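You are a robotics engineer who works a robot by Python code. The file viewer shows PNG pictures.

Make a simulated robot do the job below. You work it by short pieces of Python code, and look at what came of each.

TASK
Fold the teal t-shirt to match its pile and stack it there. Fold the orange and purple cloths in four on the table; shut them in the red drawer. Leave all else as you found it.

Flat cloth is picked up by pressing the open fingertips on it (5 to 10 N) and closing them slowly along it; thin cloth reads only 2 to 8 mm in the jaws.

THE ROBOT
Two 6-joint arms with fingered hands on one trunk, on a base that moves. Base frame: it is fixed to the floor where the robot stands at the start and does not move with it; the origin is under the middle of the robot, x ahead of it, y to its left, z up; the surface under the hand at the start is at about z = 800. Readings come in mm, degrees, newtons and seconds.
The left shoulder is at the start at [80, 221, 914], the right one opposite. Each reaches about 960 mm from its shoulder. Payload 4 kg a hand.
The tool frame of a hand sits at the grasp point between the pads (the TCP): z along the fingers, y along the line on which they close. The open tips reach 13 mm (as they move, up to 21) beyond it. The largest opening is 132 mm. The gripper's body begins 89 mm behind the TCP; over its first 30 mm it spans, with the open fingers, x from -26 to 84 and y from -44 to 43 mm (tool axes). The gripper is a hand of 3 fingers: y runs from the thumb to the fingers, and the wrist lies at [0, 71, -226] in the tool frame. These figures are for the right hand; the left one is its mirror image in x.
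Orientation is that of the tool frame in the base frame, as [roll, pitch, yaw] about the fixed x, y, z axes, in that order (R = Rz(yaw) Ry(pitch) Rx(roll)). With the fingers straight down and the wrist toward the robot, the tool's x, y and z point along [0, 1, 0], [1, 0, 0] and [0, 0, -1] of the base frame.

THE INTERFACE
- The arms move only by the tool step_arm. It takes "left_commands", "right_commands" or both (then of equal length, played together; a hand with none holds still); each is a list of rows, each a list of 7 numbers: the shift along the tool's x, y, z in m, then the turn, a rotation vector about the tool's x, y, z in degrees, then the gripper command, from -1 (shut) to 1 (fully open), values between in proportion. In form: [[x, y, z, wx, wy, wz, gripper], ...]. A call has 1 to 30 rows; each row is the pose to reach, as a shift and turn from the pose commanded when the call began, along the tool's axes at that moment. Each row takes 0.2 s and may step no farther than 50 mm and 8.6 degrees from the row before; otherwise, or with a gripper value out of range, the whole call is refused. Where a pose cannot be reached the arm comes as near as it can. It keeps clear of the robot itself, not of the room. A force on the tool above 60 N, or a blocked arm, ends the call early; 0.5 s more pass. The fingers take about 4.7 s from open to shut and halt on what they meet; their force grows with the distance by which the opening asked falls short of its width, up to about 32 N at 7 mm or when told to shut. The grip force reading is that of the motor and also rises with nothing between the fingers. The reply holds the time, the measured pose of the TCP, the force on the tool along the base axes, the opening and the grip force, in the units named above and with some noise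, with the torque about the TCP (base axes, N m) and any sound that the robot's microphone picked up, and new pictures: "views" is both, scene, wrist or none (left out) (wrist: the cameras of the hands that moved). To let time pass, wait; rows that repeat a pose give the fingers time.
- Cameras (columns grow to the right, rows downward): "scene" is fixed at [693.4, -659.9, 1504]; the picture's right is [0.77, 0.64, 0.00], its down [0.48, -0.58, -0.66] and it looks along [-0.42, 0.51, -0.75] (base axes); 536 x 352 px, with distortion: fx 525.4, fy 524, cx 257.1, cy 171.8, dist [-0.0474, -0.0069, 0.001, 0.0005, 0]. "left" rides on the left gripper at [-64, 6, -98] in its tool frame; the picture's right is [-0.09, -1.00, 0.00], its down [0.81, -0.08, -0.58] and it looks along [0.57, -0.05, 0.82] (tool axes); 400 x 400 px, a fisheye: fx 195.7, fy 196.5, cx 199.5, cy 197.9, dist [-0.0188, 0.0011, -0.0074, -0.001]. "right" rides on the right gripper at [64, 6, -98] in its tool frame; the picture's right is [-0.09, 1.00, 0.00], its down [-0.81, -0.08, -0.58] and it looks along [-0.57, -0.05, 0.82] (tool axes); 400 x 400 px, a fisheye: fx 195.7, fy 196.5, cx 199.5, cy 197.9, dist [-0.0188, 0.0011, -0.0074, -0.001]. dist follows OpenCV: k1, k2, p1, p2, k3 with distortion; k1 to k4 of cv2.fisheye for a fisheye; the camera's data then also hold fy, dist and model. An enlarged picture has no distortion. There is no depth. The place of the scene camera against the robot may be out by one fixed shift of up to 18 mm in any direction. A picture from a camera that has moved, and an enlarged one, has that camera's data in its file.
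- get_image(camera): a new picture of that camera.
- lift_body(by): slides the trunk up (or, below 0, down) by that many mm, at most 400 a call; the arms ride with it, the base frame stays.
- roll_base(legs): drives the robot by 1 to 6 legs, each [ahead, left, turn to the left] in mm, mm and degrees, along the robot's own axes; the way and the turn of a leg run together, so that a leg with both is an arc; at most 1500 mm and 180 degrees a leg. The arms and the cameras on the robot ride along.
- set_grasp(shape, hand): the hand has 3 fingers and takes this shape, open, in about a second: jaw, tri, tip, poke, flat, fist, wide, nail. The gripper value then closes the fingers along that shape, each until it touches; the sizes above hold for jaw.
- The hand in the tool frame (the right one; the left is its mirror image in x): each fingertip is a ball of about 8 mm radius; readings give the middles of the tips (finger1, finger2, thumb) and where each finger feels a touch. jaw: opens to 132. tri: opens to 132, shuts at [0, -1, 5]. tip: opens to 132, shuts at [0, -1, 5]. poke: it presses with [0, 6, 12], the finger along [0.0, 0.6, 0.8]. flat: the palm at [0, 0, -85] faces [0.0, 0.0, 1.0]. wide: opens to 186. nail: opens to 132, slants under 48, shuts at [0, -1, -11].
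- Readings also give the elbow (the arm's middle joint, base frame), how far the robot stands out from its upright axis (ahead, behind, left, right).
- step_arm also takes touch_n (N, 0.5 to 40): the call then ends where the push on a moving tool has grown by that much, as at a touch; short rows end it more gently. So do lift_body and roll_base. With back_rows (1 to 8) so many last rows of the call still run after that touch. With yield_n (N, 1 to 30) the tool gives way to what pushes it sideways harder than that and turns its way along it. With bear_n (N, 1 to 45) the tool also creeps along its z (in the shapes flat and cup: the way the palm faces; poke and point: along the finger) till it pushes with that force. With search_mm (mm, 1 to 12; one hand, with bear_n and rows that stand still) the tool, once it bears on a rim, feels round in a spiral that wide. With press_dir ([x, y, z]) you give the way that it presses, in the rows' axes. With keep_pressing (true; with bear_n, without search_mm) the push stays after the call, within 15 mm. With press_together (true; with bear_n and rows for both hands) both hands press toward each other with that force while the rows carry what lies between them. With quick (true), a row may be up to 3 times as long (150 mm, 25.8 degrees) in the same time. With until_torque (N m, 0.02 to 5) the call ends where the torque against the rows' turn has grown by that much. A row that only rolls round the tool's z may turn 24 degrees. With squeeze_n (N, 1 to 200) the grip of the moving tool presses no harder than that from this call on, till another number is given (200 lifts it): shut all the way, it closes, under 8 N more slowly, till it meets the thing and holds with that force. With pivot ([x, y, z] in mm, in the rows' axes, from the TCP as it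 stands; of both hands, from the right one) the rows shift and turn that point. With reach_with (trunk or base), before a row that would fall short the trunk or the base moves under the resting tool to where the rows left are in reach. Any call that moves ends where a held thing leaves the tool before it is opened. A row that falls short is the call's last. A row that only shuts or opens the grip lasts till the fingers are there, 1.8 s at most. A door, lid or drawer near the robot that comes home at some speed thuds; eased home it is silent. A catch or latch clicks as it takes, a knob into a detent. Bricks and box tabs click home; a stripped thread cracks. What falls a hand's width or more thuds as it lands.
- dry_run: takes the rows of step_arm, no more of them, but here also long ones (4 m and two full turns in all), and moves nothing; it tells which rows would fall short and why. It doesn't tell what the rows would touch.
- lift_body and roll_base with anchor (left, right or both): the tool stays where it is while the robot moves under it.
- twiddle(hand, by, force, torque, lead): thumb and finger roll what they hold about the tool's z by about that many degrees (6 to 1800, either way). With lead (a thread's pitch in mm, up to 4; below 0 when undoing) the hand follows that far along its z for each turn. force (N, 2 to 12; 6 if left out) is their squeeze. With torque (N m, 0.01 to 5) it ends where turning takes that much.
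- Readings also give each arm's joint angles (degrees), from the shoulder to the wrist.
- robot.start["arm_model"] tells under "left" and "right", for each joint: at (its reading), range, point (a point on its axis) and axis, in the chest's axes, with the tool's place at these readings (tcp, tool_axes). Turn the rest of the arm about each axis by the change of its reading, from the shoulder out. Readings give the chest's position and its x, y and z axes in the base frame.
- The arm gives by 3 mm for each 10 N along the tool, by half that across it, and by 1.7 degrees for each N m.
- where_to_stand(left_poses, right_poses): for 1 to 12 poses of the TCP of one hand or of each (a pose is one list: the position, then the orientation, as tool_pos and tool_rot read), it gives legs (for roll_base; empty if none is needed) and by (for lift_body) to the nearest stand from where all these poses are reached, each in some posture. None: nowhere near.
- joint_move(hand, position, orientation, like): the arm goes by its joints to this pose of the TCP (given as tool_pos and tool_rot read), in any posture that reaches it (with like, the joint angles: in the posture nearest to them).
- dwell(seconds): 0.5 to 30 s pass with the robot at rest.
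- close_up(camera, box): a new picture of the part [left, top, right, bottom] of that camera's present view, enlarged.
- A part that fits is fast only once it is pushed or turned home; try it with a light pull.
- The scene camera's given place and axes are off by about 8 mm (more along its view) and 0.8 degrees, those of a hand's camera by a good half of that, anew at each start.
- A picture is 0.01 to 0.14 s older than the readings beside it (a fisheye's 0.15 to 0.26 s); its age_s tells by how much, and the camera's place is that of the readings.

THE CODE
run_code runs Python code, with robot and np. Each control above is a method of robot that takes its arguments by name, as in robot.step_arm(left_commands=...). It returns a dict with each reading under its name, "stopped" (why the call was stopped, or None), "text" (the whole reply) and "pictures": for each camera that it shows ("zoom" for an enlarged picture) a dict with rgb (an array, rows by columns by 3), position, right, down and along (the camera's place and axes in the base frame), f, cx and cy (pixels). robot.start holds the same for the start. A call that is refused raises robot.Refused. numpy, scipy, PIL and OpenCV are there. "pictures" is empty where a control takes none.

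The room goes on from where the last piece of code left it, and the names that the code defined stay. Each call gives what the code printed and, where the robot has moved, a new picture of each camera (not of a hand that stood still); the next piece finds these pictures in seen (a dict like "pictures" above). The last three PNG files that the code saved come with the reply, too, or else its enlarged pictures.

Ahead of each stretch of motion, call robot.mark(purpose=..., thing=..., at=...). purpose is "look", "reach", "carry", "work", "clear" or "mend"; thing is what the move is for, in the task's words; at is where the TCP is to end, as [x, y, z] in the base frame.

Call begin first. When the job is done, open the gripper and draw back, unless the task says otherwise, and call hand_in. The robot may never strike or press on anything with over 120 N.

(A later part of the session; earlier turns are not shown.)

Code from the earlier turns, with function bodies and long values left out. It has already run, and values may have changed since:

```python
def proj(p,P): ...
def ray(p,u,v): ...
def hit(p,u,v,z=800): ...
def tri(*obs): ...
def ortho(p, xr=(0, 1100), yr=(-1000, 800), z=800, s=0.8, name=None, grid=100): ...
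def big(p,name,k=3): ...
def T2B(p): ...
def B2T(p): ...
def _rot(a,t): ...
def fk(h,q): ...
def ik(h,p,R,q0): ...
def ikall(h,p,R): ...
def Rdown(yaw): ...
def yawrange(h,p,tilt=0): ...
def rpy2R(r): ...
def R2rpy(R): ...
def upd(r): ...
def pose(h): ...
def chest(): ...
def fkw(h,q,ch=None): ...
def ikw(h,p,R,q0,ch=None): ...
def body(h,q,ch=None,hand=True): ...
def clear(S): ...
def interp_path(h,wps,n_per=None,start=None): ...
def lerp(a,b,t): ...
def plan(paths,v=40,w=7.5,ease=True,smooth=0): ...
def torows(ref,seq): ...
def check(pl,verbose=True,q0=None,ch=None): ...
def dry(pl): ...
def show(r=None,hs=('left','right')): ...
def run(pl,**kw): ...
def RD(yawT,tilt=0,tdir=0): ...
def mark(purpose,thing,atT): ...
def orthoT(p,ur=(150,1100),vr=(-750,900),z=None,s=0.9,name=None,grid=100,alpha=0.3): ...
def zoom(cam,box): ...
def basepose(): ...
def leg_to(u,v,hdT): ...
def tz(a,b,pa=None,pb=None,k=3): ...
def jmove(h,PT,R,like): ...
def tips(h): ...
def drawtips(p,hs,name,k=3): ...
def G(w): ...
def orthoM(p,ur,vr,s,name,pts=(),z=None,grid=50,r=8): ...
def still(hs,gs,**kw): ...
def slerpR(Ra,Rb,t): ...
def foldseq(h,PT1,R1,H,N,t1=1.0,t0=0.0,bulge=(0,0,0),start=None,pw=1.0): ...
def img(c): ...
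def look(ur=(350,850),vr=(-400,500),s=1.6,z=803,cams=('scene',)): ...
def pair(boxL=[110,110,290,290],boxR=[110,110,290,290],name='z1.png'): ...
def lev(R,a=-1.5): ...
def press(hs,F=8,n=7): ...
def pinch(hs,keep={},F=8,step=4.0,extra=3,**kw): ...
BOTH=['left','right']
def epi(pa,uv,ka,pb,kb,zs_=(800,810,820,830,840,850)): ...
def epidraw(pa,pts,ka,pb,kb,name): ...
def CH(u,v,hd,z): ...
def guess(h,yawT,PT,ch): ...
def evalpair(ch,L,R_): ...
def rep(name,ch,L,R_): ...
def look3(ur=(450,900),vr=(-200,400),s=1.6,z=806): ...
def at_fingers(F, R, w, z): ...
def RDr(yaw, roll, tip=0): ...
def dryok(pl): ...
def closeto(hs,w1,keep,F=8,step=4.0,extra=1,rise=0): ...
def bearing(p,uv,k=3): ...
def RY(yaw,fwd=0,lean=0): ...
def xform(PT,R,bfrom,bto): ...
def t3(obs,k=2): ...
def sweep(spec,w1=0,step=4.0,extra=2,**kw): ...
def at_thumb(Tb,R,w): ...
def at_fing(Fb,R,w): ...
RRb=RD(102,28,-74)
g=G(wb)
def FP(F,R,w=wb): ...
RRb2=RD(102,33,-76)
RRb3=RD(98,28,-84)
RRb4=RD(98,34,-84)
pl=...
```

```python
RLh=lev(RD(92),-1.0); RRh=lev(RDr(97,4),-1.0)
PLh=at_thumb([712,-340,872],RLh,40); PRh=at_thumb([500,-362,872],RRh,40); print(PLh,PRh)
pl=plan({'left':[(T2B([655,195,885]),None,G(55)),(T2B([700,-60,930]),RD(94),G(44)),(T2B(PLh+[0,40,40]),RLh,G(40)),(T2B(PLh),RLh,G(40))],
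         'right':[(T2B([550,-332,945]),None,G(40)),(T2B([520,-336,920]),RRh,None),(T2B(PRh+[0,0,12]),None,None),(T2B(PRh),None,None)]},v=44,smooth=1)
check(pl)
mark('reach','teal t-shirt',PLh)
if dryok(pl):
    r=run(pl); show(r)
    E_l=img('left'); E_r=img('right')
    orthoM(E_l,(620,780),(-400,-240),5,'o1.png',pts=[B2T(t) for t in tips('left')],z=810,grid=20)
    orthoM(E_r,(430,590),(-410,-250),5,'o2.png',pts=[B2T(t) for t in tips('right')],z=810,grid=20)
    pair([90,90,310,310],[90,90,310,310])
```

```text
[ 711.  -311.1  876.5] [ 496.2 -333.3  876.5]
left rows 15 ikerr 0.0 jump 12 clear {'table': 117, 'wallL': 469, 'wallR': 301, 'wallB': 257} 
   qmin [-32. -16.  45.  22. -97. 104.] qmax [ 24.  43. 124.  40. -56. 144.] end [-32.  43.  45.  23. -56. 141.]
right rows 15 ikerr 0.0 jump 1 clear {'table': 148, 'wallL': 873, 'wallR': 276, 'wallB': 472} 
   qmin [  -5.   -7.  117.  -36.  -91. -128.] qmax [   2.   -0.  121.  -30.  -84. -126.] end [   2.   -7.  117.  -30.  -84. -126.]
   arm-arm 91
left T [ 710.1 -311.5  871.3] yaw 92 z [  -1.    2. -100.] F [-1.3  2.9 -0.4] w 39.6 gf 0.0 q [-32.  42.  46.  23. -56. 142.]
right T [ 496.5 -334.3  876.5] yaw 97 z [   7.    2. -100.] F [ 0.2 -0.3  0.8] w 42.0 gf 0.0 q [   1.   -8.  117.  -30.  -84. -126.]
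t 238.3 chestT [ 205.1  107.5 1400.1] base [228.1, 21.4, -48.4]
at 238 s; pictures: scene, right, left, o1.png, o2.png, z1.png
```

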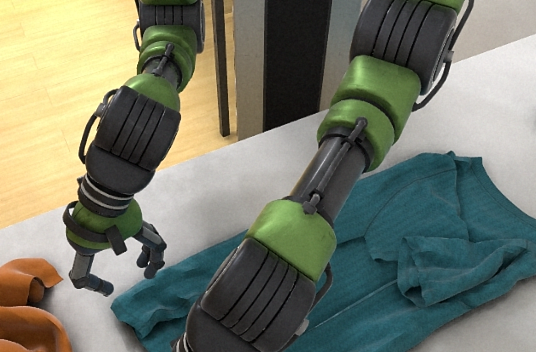

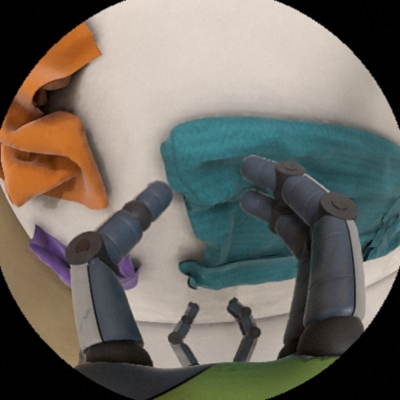

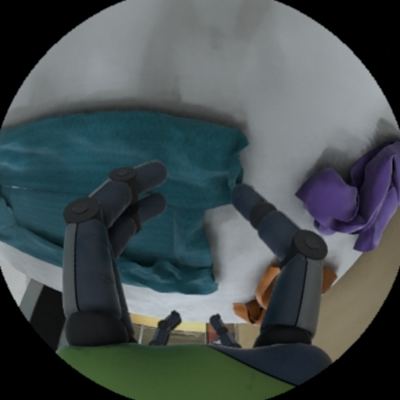

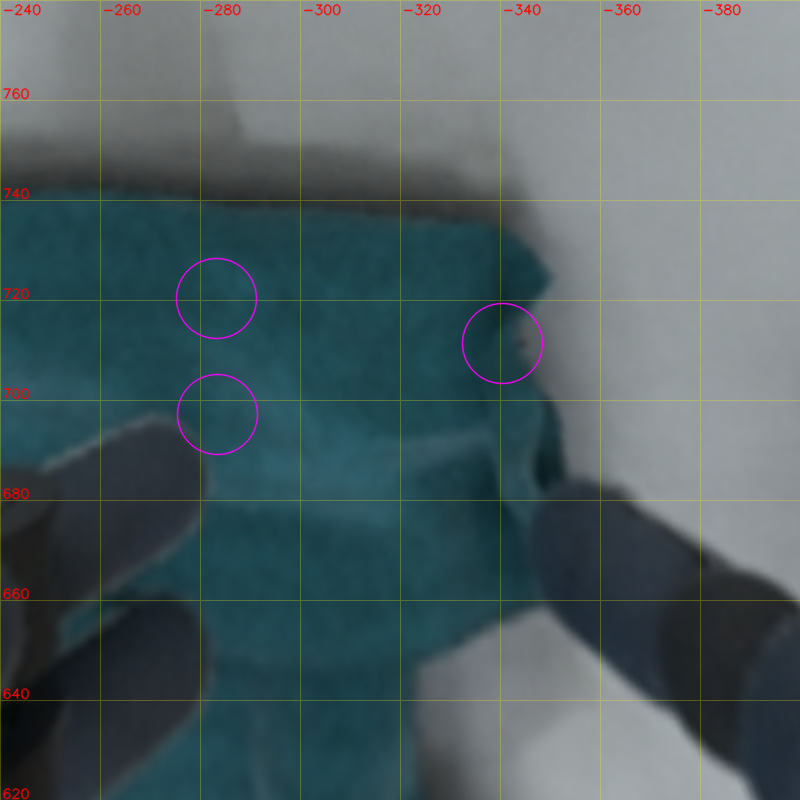

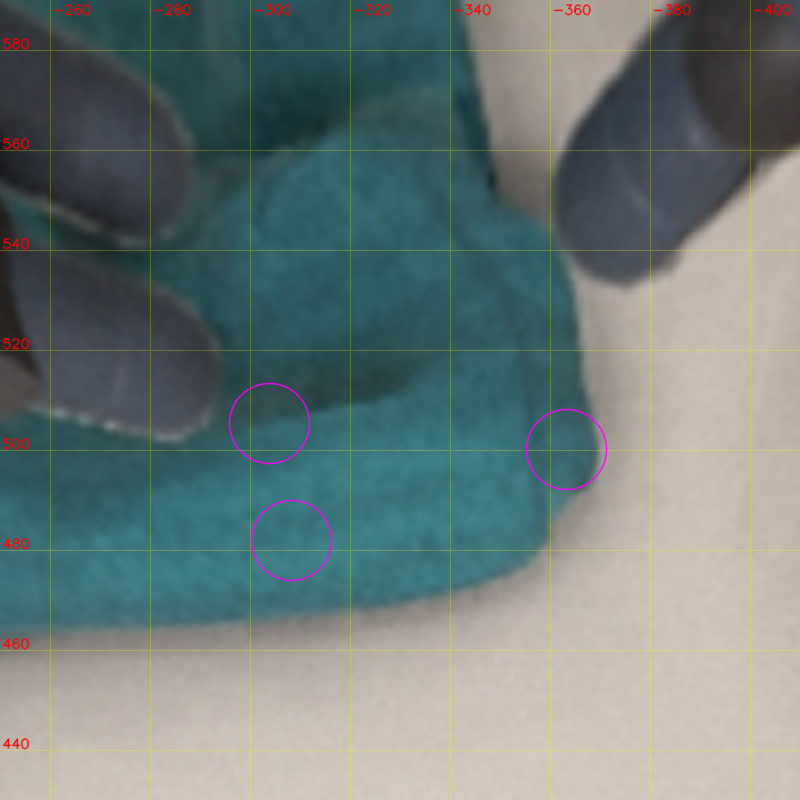

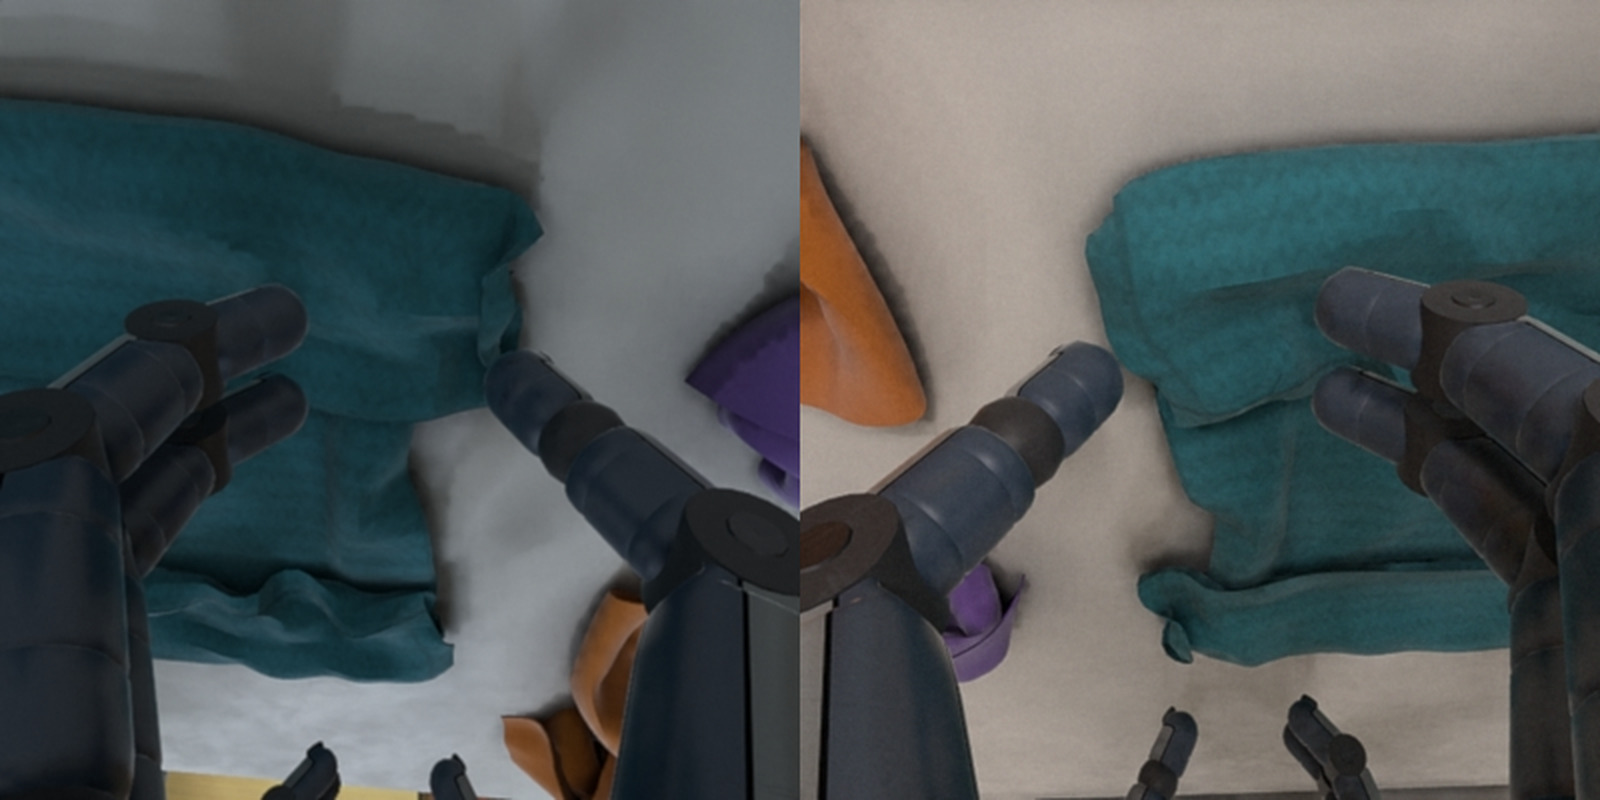

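```python
PLp=at_thumb([711,-334,817],RLh,40); PRp=at_thumb([500,-353,817],RRh,40)
mark('reach','teal t-shirt',PLp)
r=run(plan({'left':[(T2B(PLp),RLh,G(40))],'right':[(T2B(PRp),RRh,G(40))]},v=22))
r=press(BOTH,8,5); show(r)
r=pinch(BOTH,keep={'left':1,'right':1},F=8); show(r); pair([90,90,310,310],[90,90,310,310])
```

```text
left T [ 711.  -305.7  818.5] yaw 92 z [   0.    1. -100.] F [-2.6  2.9  8. ] w 40.9 gf 0.0 q [-32.  44.  33.  28. -45. 135.]
right T [ 495.8 -323.5  817.6] yaw 97 z [   7.    2. -100.] F [ 0.6 -0.3  6.1] w 39.6 gf 0.0 q [  -0.  -10.  109.  -32.  -76. -119.]
t 241.5 chestT [ 203.8  108.9 1400.2] base [228.1, 21.4, -48.4]
left T [ 710.3 -287.3  815. ] yaw 92 z [   0.    1. -100.] F [-2.2  0.3  8.5] w 14.3 gf 32.4 q [-30.  39.  42.  27. -49. 136.]
right T [ 494.5 -305.9  815.2] yaw 97 z [   7.    2. -100.] F [ 0.6 -2.4  7.3] w 12.1 gf 32.1 q [  -3.  -11.  110.  -33.  -77. -116.]
t 244.5 chestT [ 203.4  108.5 1400.2] base [228.1, 21.4, -48.4]
at 244 s; pictures: scene, right, left, z1.png
```

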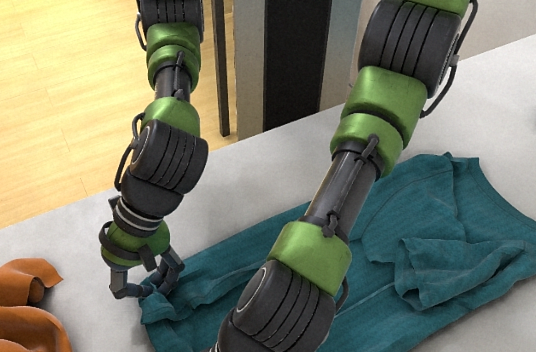

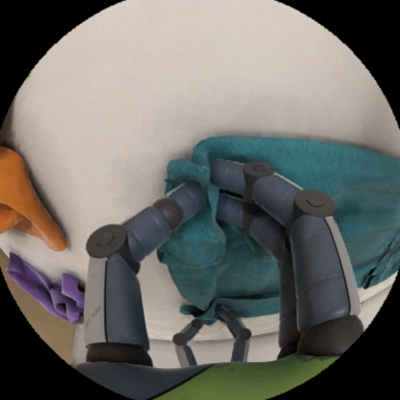

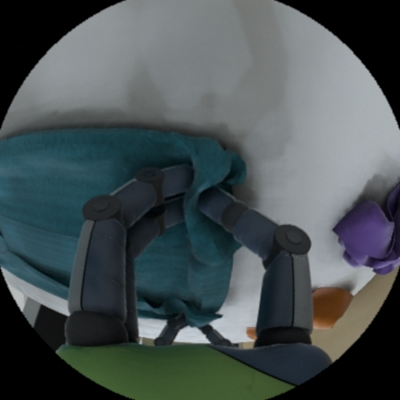

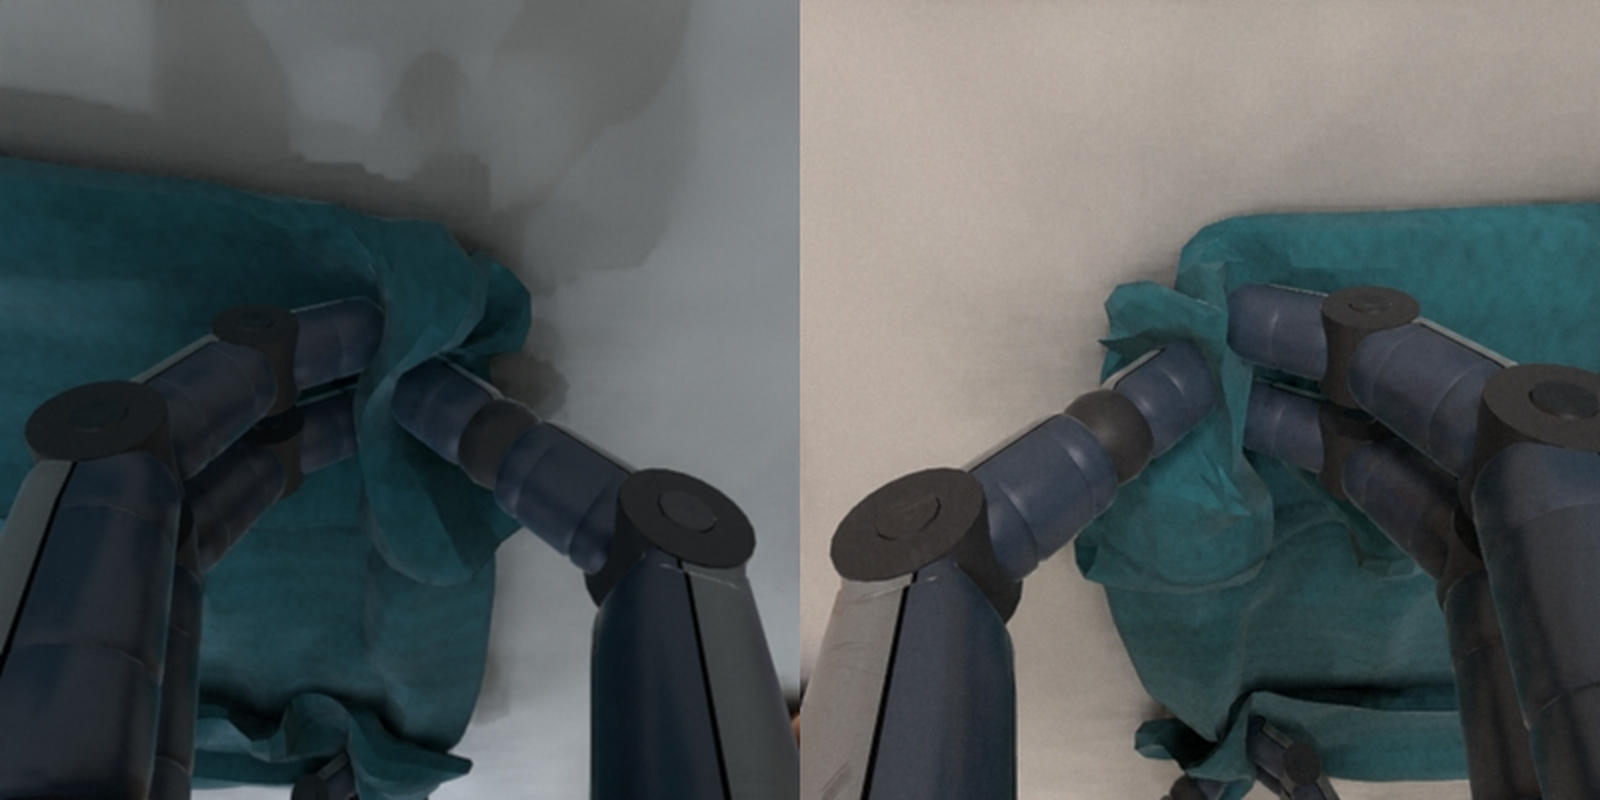

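```python
RLt=RD(92,0,0); RRt=RDr(97,5)
mark('work','teal t-shirt',[497,-190,990])
pl=plan({'left':[(T2B([711,-275,880]),None,-1),(T2B([712,-235,945]),RLt,-1),(T2B([713,-175,988]),RLt,-1)],'right':[(T2B([495,-293,880]),None,-1),(T2B([495,-250,948]),RRt,-1),(T2B([496,-186,995]),RRt,-1)]},v=30,smooth=1)
check(pl)
if dryok(pl):
    r=run(pl); show(r); look(ur=(400,800),vr=(-420,380),s=1.7,z=808); pair([40,40,360,360],[40,40,360,360])
```

```text
left rows 9 ikerr 0.0 jump 8 clear {'table': 106, 'wallL': 524, 'wallR': 329, 'wallB': 255} 
   qmin [-30.  25.  46.  23. -87. 137.] qmax [-23.  38.  94.  26. -52. 146.] end [-23.  25.  94.  25. -87. 146.]
right rows 9 ikerr 0.0 jump 5 clear {'table': 103, 'wallL': 866, 'wallR': 309, 'wallB': 524} 
   qmin [ -26.  -11.  112.  -44. -114. -120.] qmax [  -4.   -5.  136.  -33.  -79. -117.] end [ -26.   -5.  136.  -44. -114. -119.]
   arm-arm 86
left T [ 713.4 -174.   984.7] yaw 92 z [  -0.    1. -100.] F [-1.5  3.2 -0.8] w 13.9 gf 31.7 q [-23.  25.  94.  24. -88. 146.]
right T [ 496.1 -185.3  993. ] yaw 97 z [   8.    2. -100.] F [-0.1 -0.5  0.4] w 11.9 gf 31.7 q [ -26.   -6.  136.  -44. -114. -118.]
t 247.2 chestT [ 205.1  108.5 1400.1] base [228.1, 21.4, -48.4]
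at 247 s; pictures: scene, right, left, o1.png, z1.png
```

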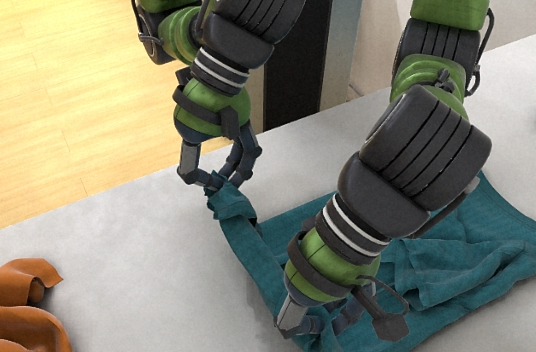

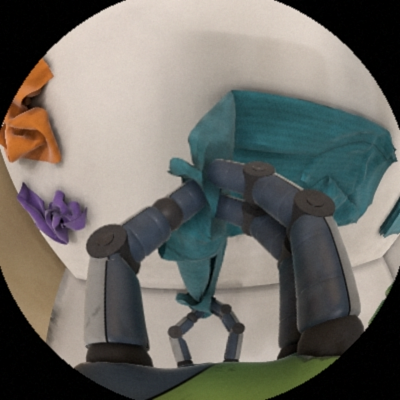

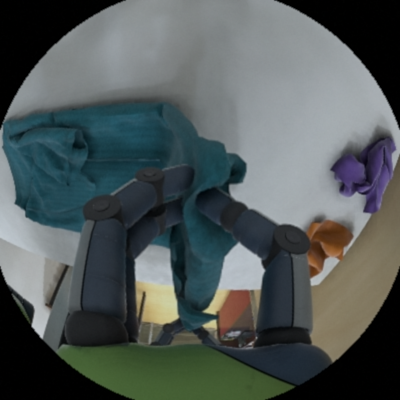

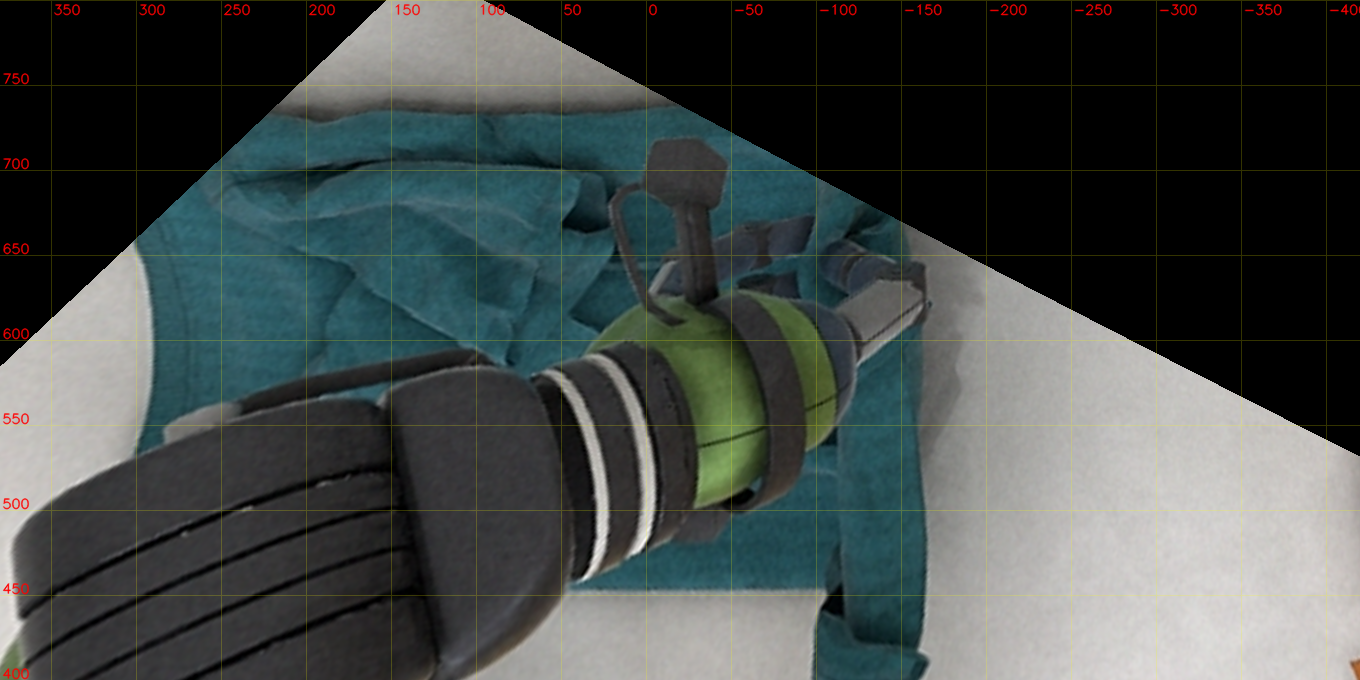

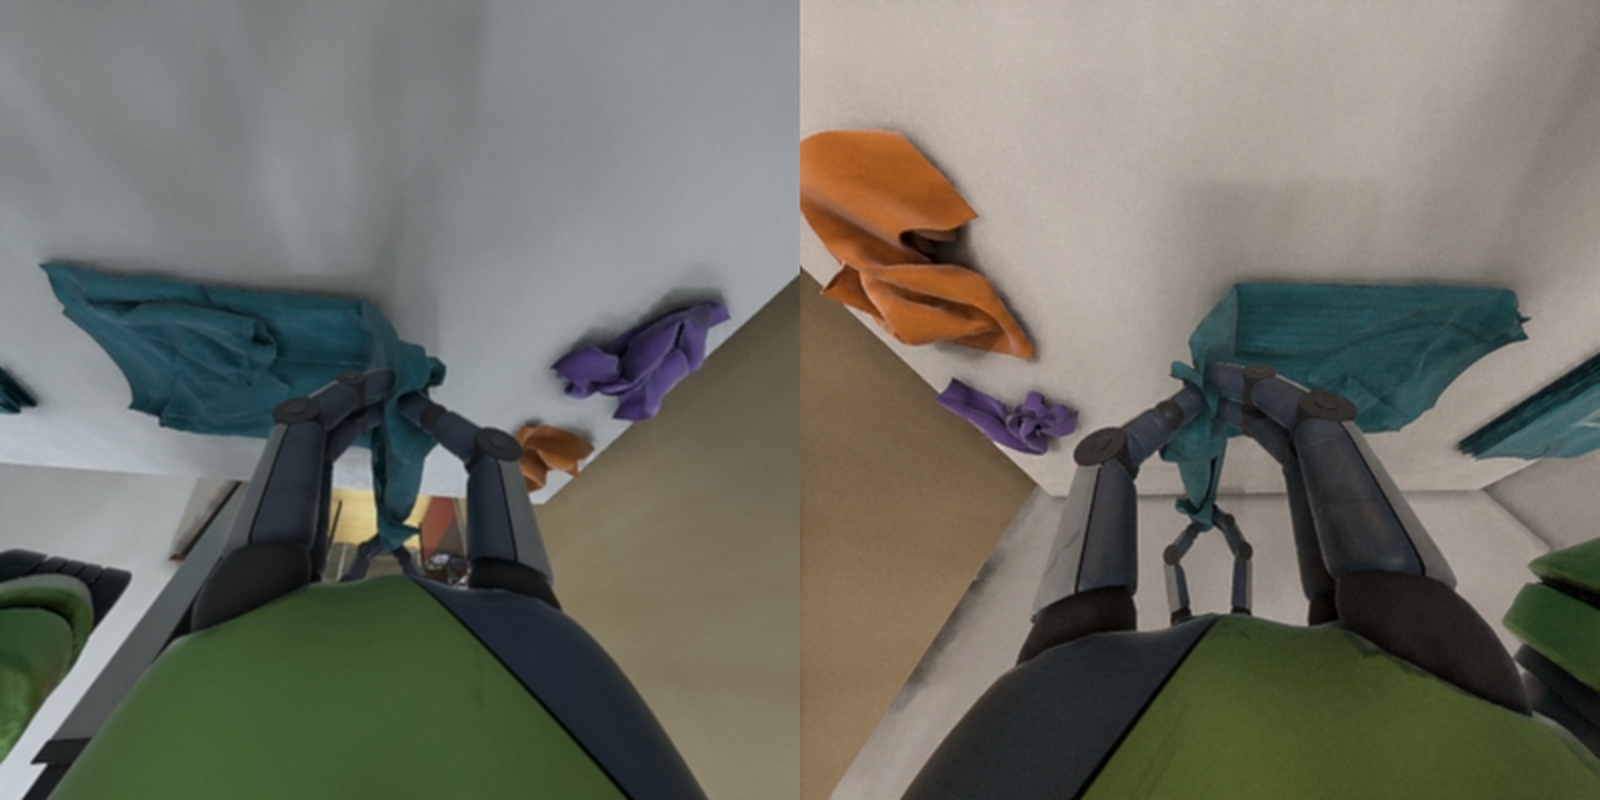

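```python
mark('work','teal t-shirt',[488,165,880])
r=upd(robot.roll_base(legs=[leg_to(200,372,-25)])); show(r)
RLe=RD(90,12,-92); RRe=RD(96,8,-35)
pl=plan({'left':[(T2B([706,140,945]),None,-1),(T2B([704,178,885]),RLe,-1)],'right':[(T2B([489,138,950]),None,-1),(T2B([487,178,888]),RRe,-1)]},v=26,smooth=1)
check(pl)
if dryok(pl):
    r=run(pl); show(r); look3(ur=(400,800),vr=(-150,380),s=2,z=812)
```

```text
left T [713.4  92.  983.9] yaw 92 z [  -0.    1. -100.] F [-1.4  2.5 -1.1] w 13.9 gf 32.2 q [-23.  25.  94.  24. -87. 146.]
right T [497.1  80.  992.3] yaw 98 z [   8.    2. -100.] F [ 0.1 -0.4  0.3] w 11.9 gf 32.6 q [ -26.   -5.  136.  -43. -114. -118.]
t 249.9 chestT [ 203.4  371.2 1400.1] base [333.9, 263.9, -47.6]
left rows 7 ikerr 0.0 jump 6 clear {'table': 157, 'wallL': 241, 'wallR': 715, 'wallB': 256} 
   qmin [-22.   7.  95.  25. -87. 126.] qmax [-11.  24. 100.  42. -74. 145.] end [-11.   7. 100.  42. -74. 126.]
right rows 7 ikerr 0.0 jump 6 clear {'table': 156, 'wallL': 490, 'wallR': 704, 'wallB': 525} 
   qmin [ -50.  -11.  121.  -49. -114. -116.] qmax [ -28.   -6.  135.  -44. -113.  -88.] end [ -50.  -11.  121.  -49. -113.  -88.]
   arm-arm 62
left T [703.8 179.2 885.2] yaw 90 z [ -0. -20. -98.] F [-1.8  3.2 -0.3] w 13.6 gf 32.3 q [-11.   6. 100.  41. -74. 127.]
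right T [486.6 178.6 888.4] yaw 96 z [ 11.  -8. -99.] F [ 0.3 -0.4  1.2] w 11.9 gf 31.1 q [ -50.  -11.  121.  -49. -113.  -88.]
t 251.8 chestT [ 202.8  372.8 1400.1] base [333.9, 263.8, -47.6]
at 253 s; pictures: scene, right, left, o1.png, o2.png, o3.png
```

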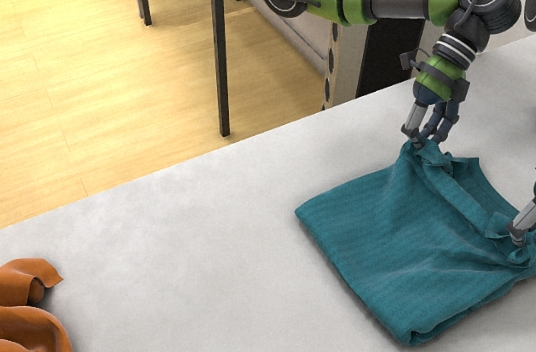

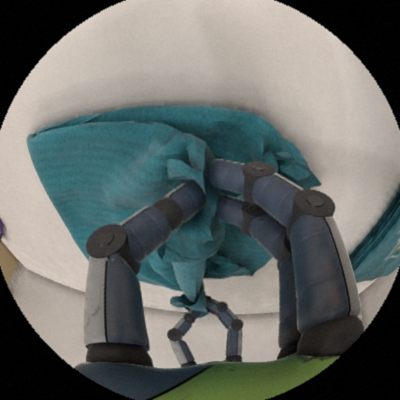

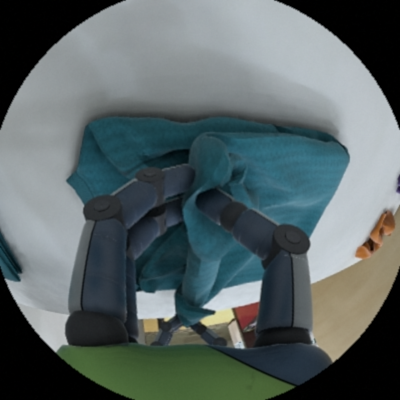

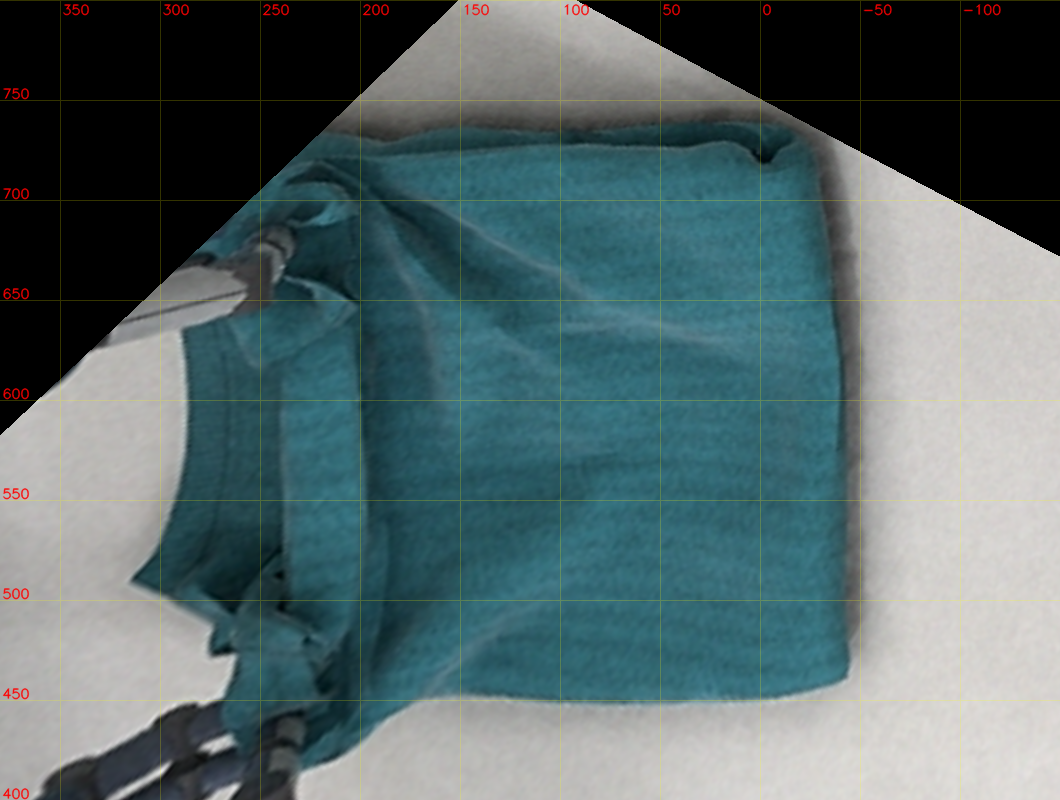

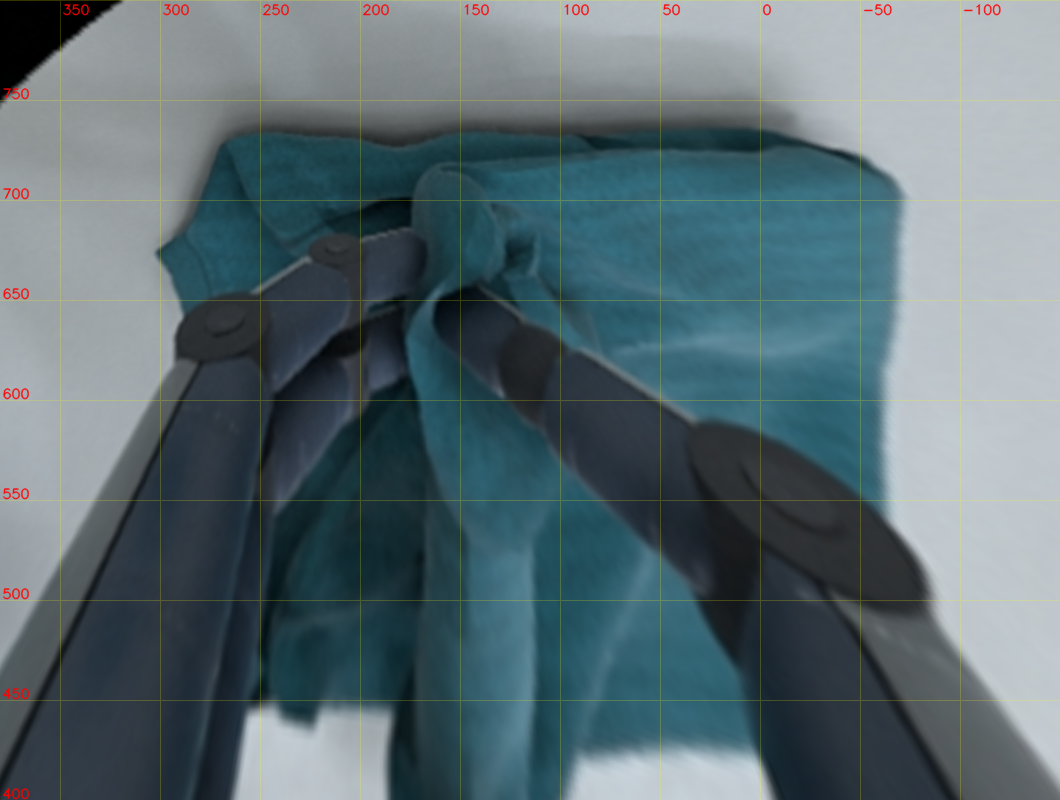

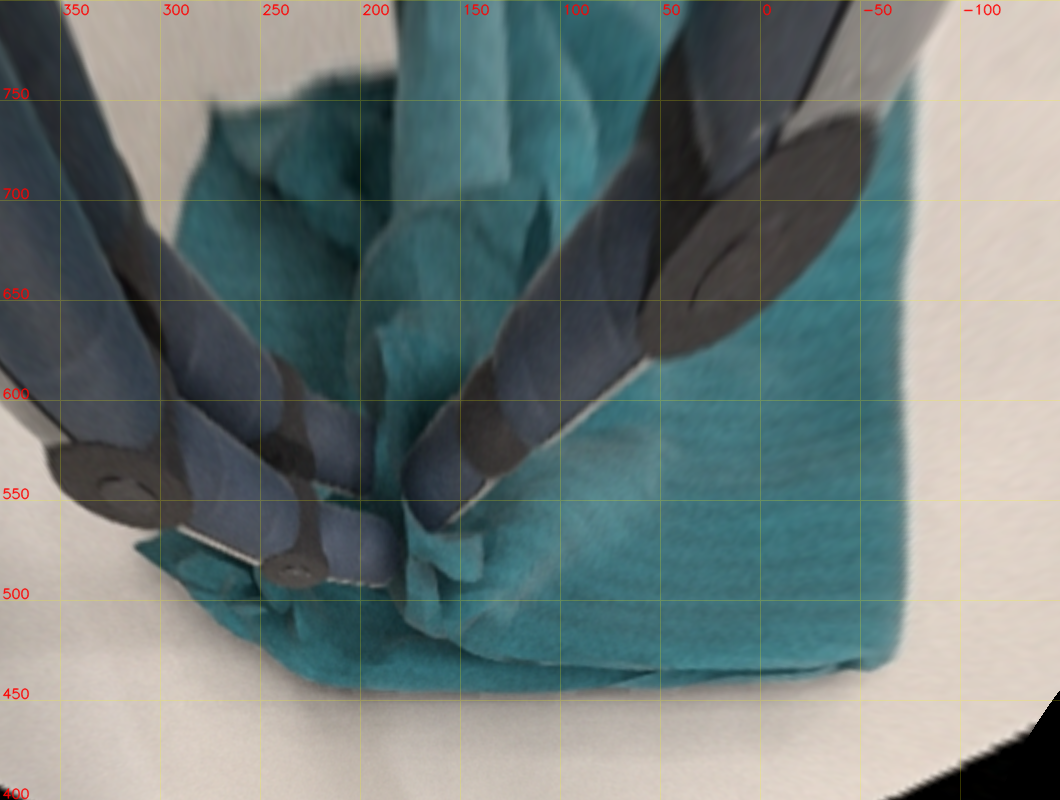

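```python
RLf=RD(90,4,-92); RRf=RD(96,7,-5)
mark('work','teal t-shirt',[705,188,848])
r=run(plan({'left':[(T2B([706,188,848]),None,-1)],'right':[(T2B([483,188,843]),None,-1)]},v=16))
mark('clear','teal t-shirt',[706,203,843])
pl=plan({'left':[(T2B([706,203,843]),RLf,G(40))],'right':[(T2B([482,203,837]),RRf,G(40))]},v=3.5,w=2,ease=False)
r=run(pl); show(r); pair([80,80,320,320],[80,80,320,320]); big(zoom('scene',[380,130,536,300]),'z2.png',2)
```

```text
left T [706.6 202.7 843.1] yaw 90 z [   0.   -7. -100.] F [-1.1  3.3 -0.3] w 38.9 gf 0.0 q [-12.   6.  95.  36. -75. 125.]
right T [481.9 203.2 837.2] yaw 96 z [ 12.  -2. -99.] F [-0.1 -0.8  1.3] w 40.3 gf 0.0 q [ -52.  -12.  114.  -43. -108.  -78.]
t 256.2 chestT [ 202.8  372.8 1400.1] base [333.9, 263.8, -47.6]
at 256 s; pictures: scene, right, left, z1.png, z2.png
```

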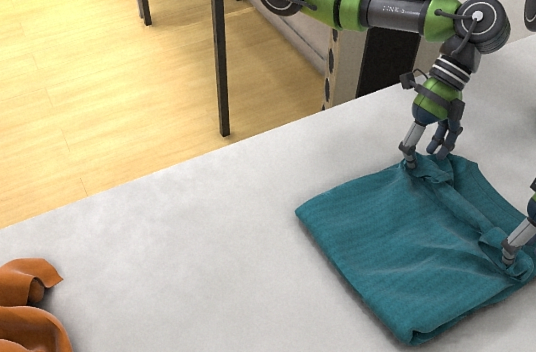

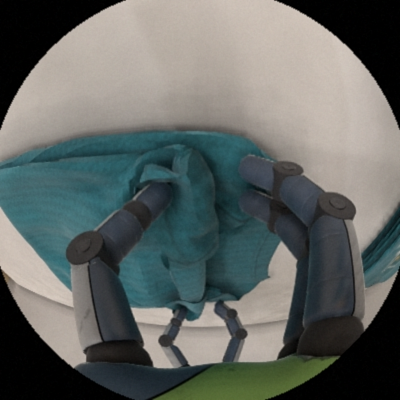

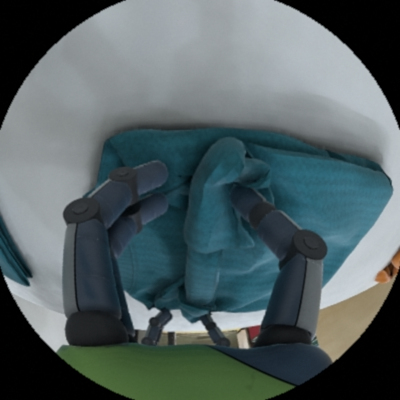

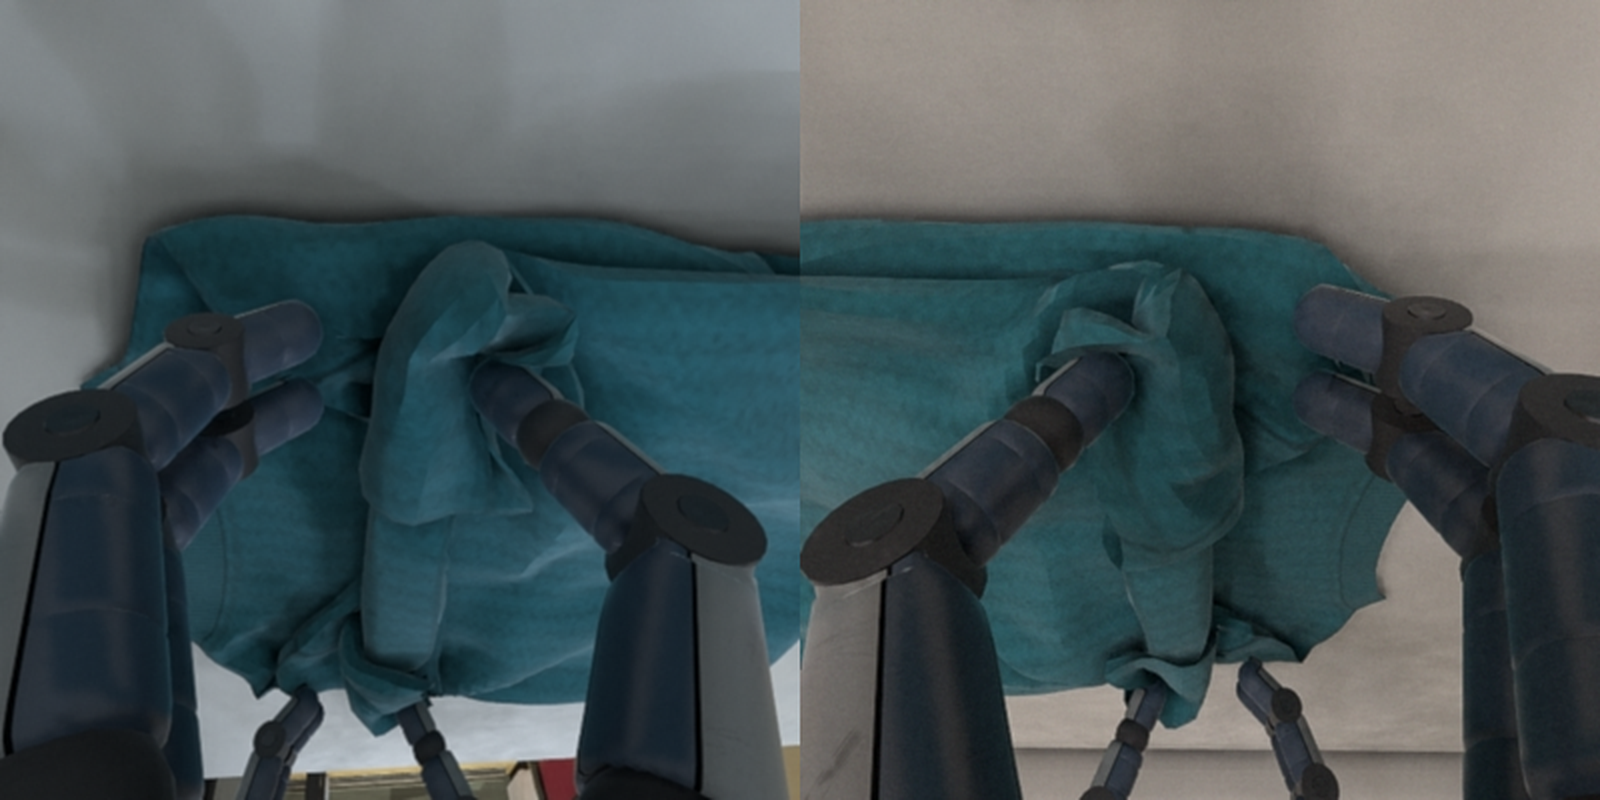

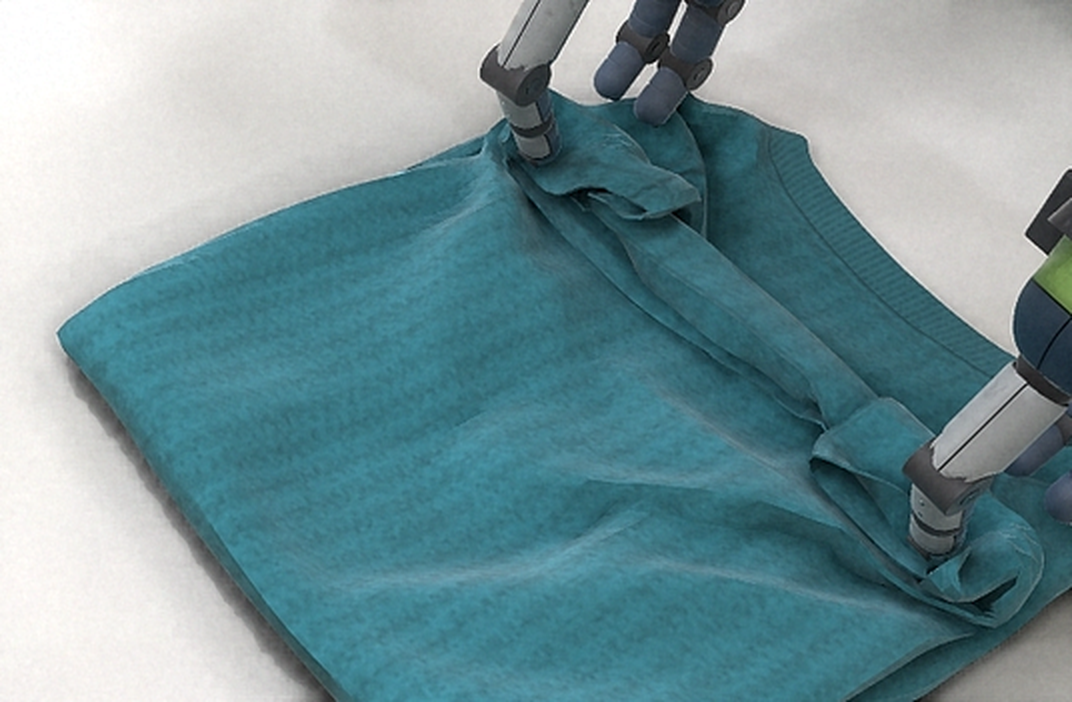

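```python
RRg=RD(98,13,40)
pl=plan({'left':[(T2B([706,250,845]),RD(90),None)],'right':[(T2B([483,250,842]),RRg,None)]},v=12,w=3)
check(pl); mark('work','teal t-shirt',[706,250,845])
if dryok(pl):
    r=run(pl); show(r); pair([80,80,320,320],[80,80,320,320]); look(ur=(400,800),vr=(-150,380),s=2,z=812)
```

```text
left rows 6 ikerr 0.0 jump 1 clear {'table': 118, 'wallL': 237, 'wallR': 830, 'wallB': 261} 
   qmin [-11.   4.  95.  33. -81. 124.] qmax [ -8.   6.  99.  35. -75. 125.] end [ -8.   4.  99.  33. -81. 124.]
right rows 6 ikerr 0.0 jump 2 clear {'table': 104, 'wallL': 470, 'wallR': 711, 'wallB': 543} 
   qmin [ -55.  -13.  114.  -42. -108.  -77.] qmax [ -52.  -12.  117.  -36. -105.  -73.] end [ -55.  -13.  117.  -36. -105.  -73.]
   arm-arm 50
left T [706.  249.8 845. ] yaw 90 z [   0.   -0. -100.] F [-1.4  2.2 -0.9] w 38.3 gf 0.0 q [ -8.   4. 100.  33. -80. 124.]
right T [483.3 249.3 841.5] yaw 99 z [ 18.  14. -97.] F [ 0.6 -0.5  0.7] w 40.5 gf 0.0 q [ -55.  -14.  117.  -36. -105.  -72.]
t 258.1 chestT [ 202.7  372.9 1400.1] base [333.9, 263.8, -47.6]
at 260 s; pictures: scene, right, left, z1.png, o1.png
```

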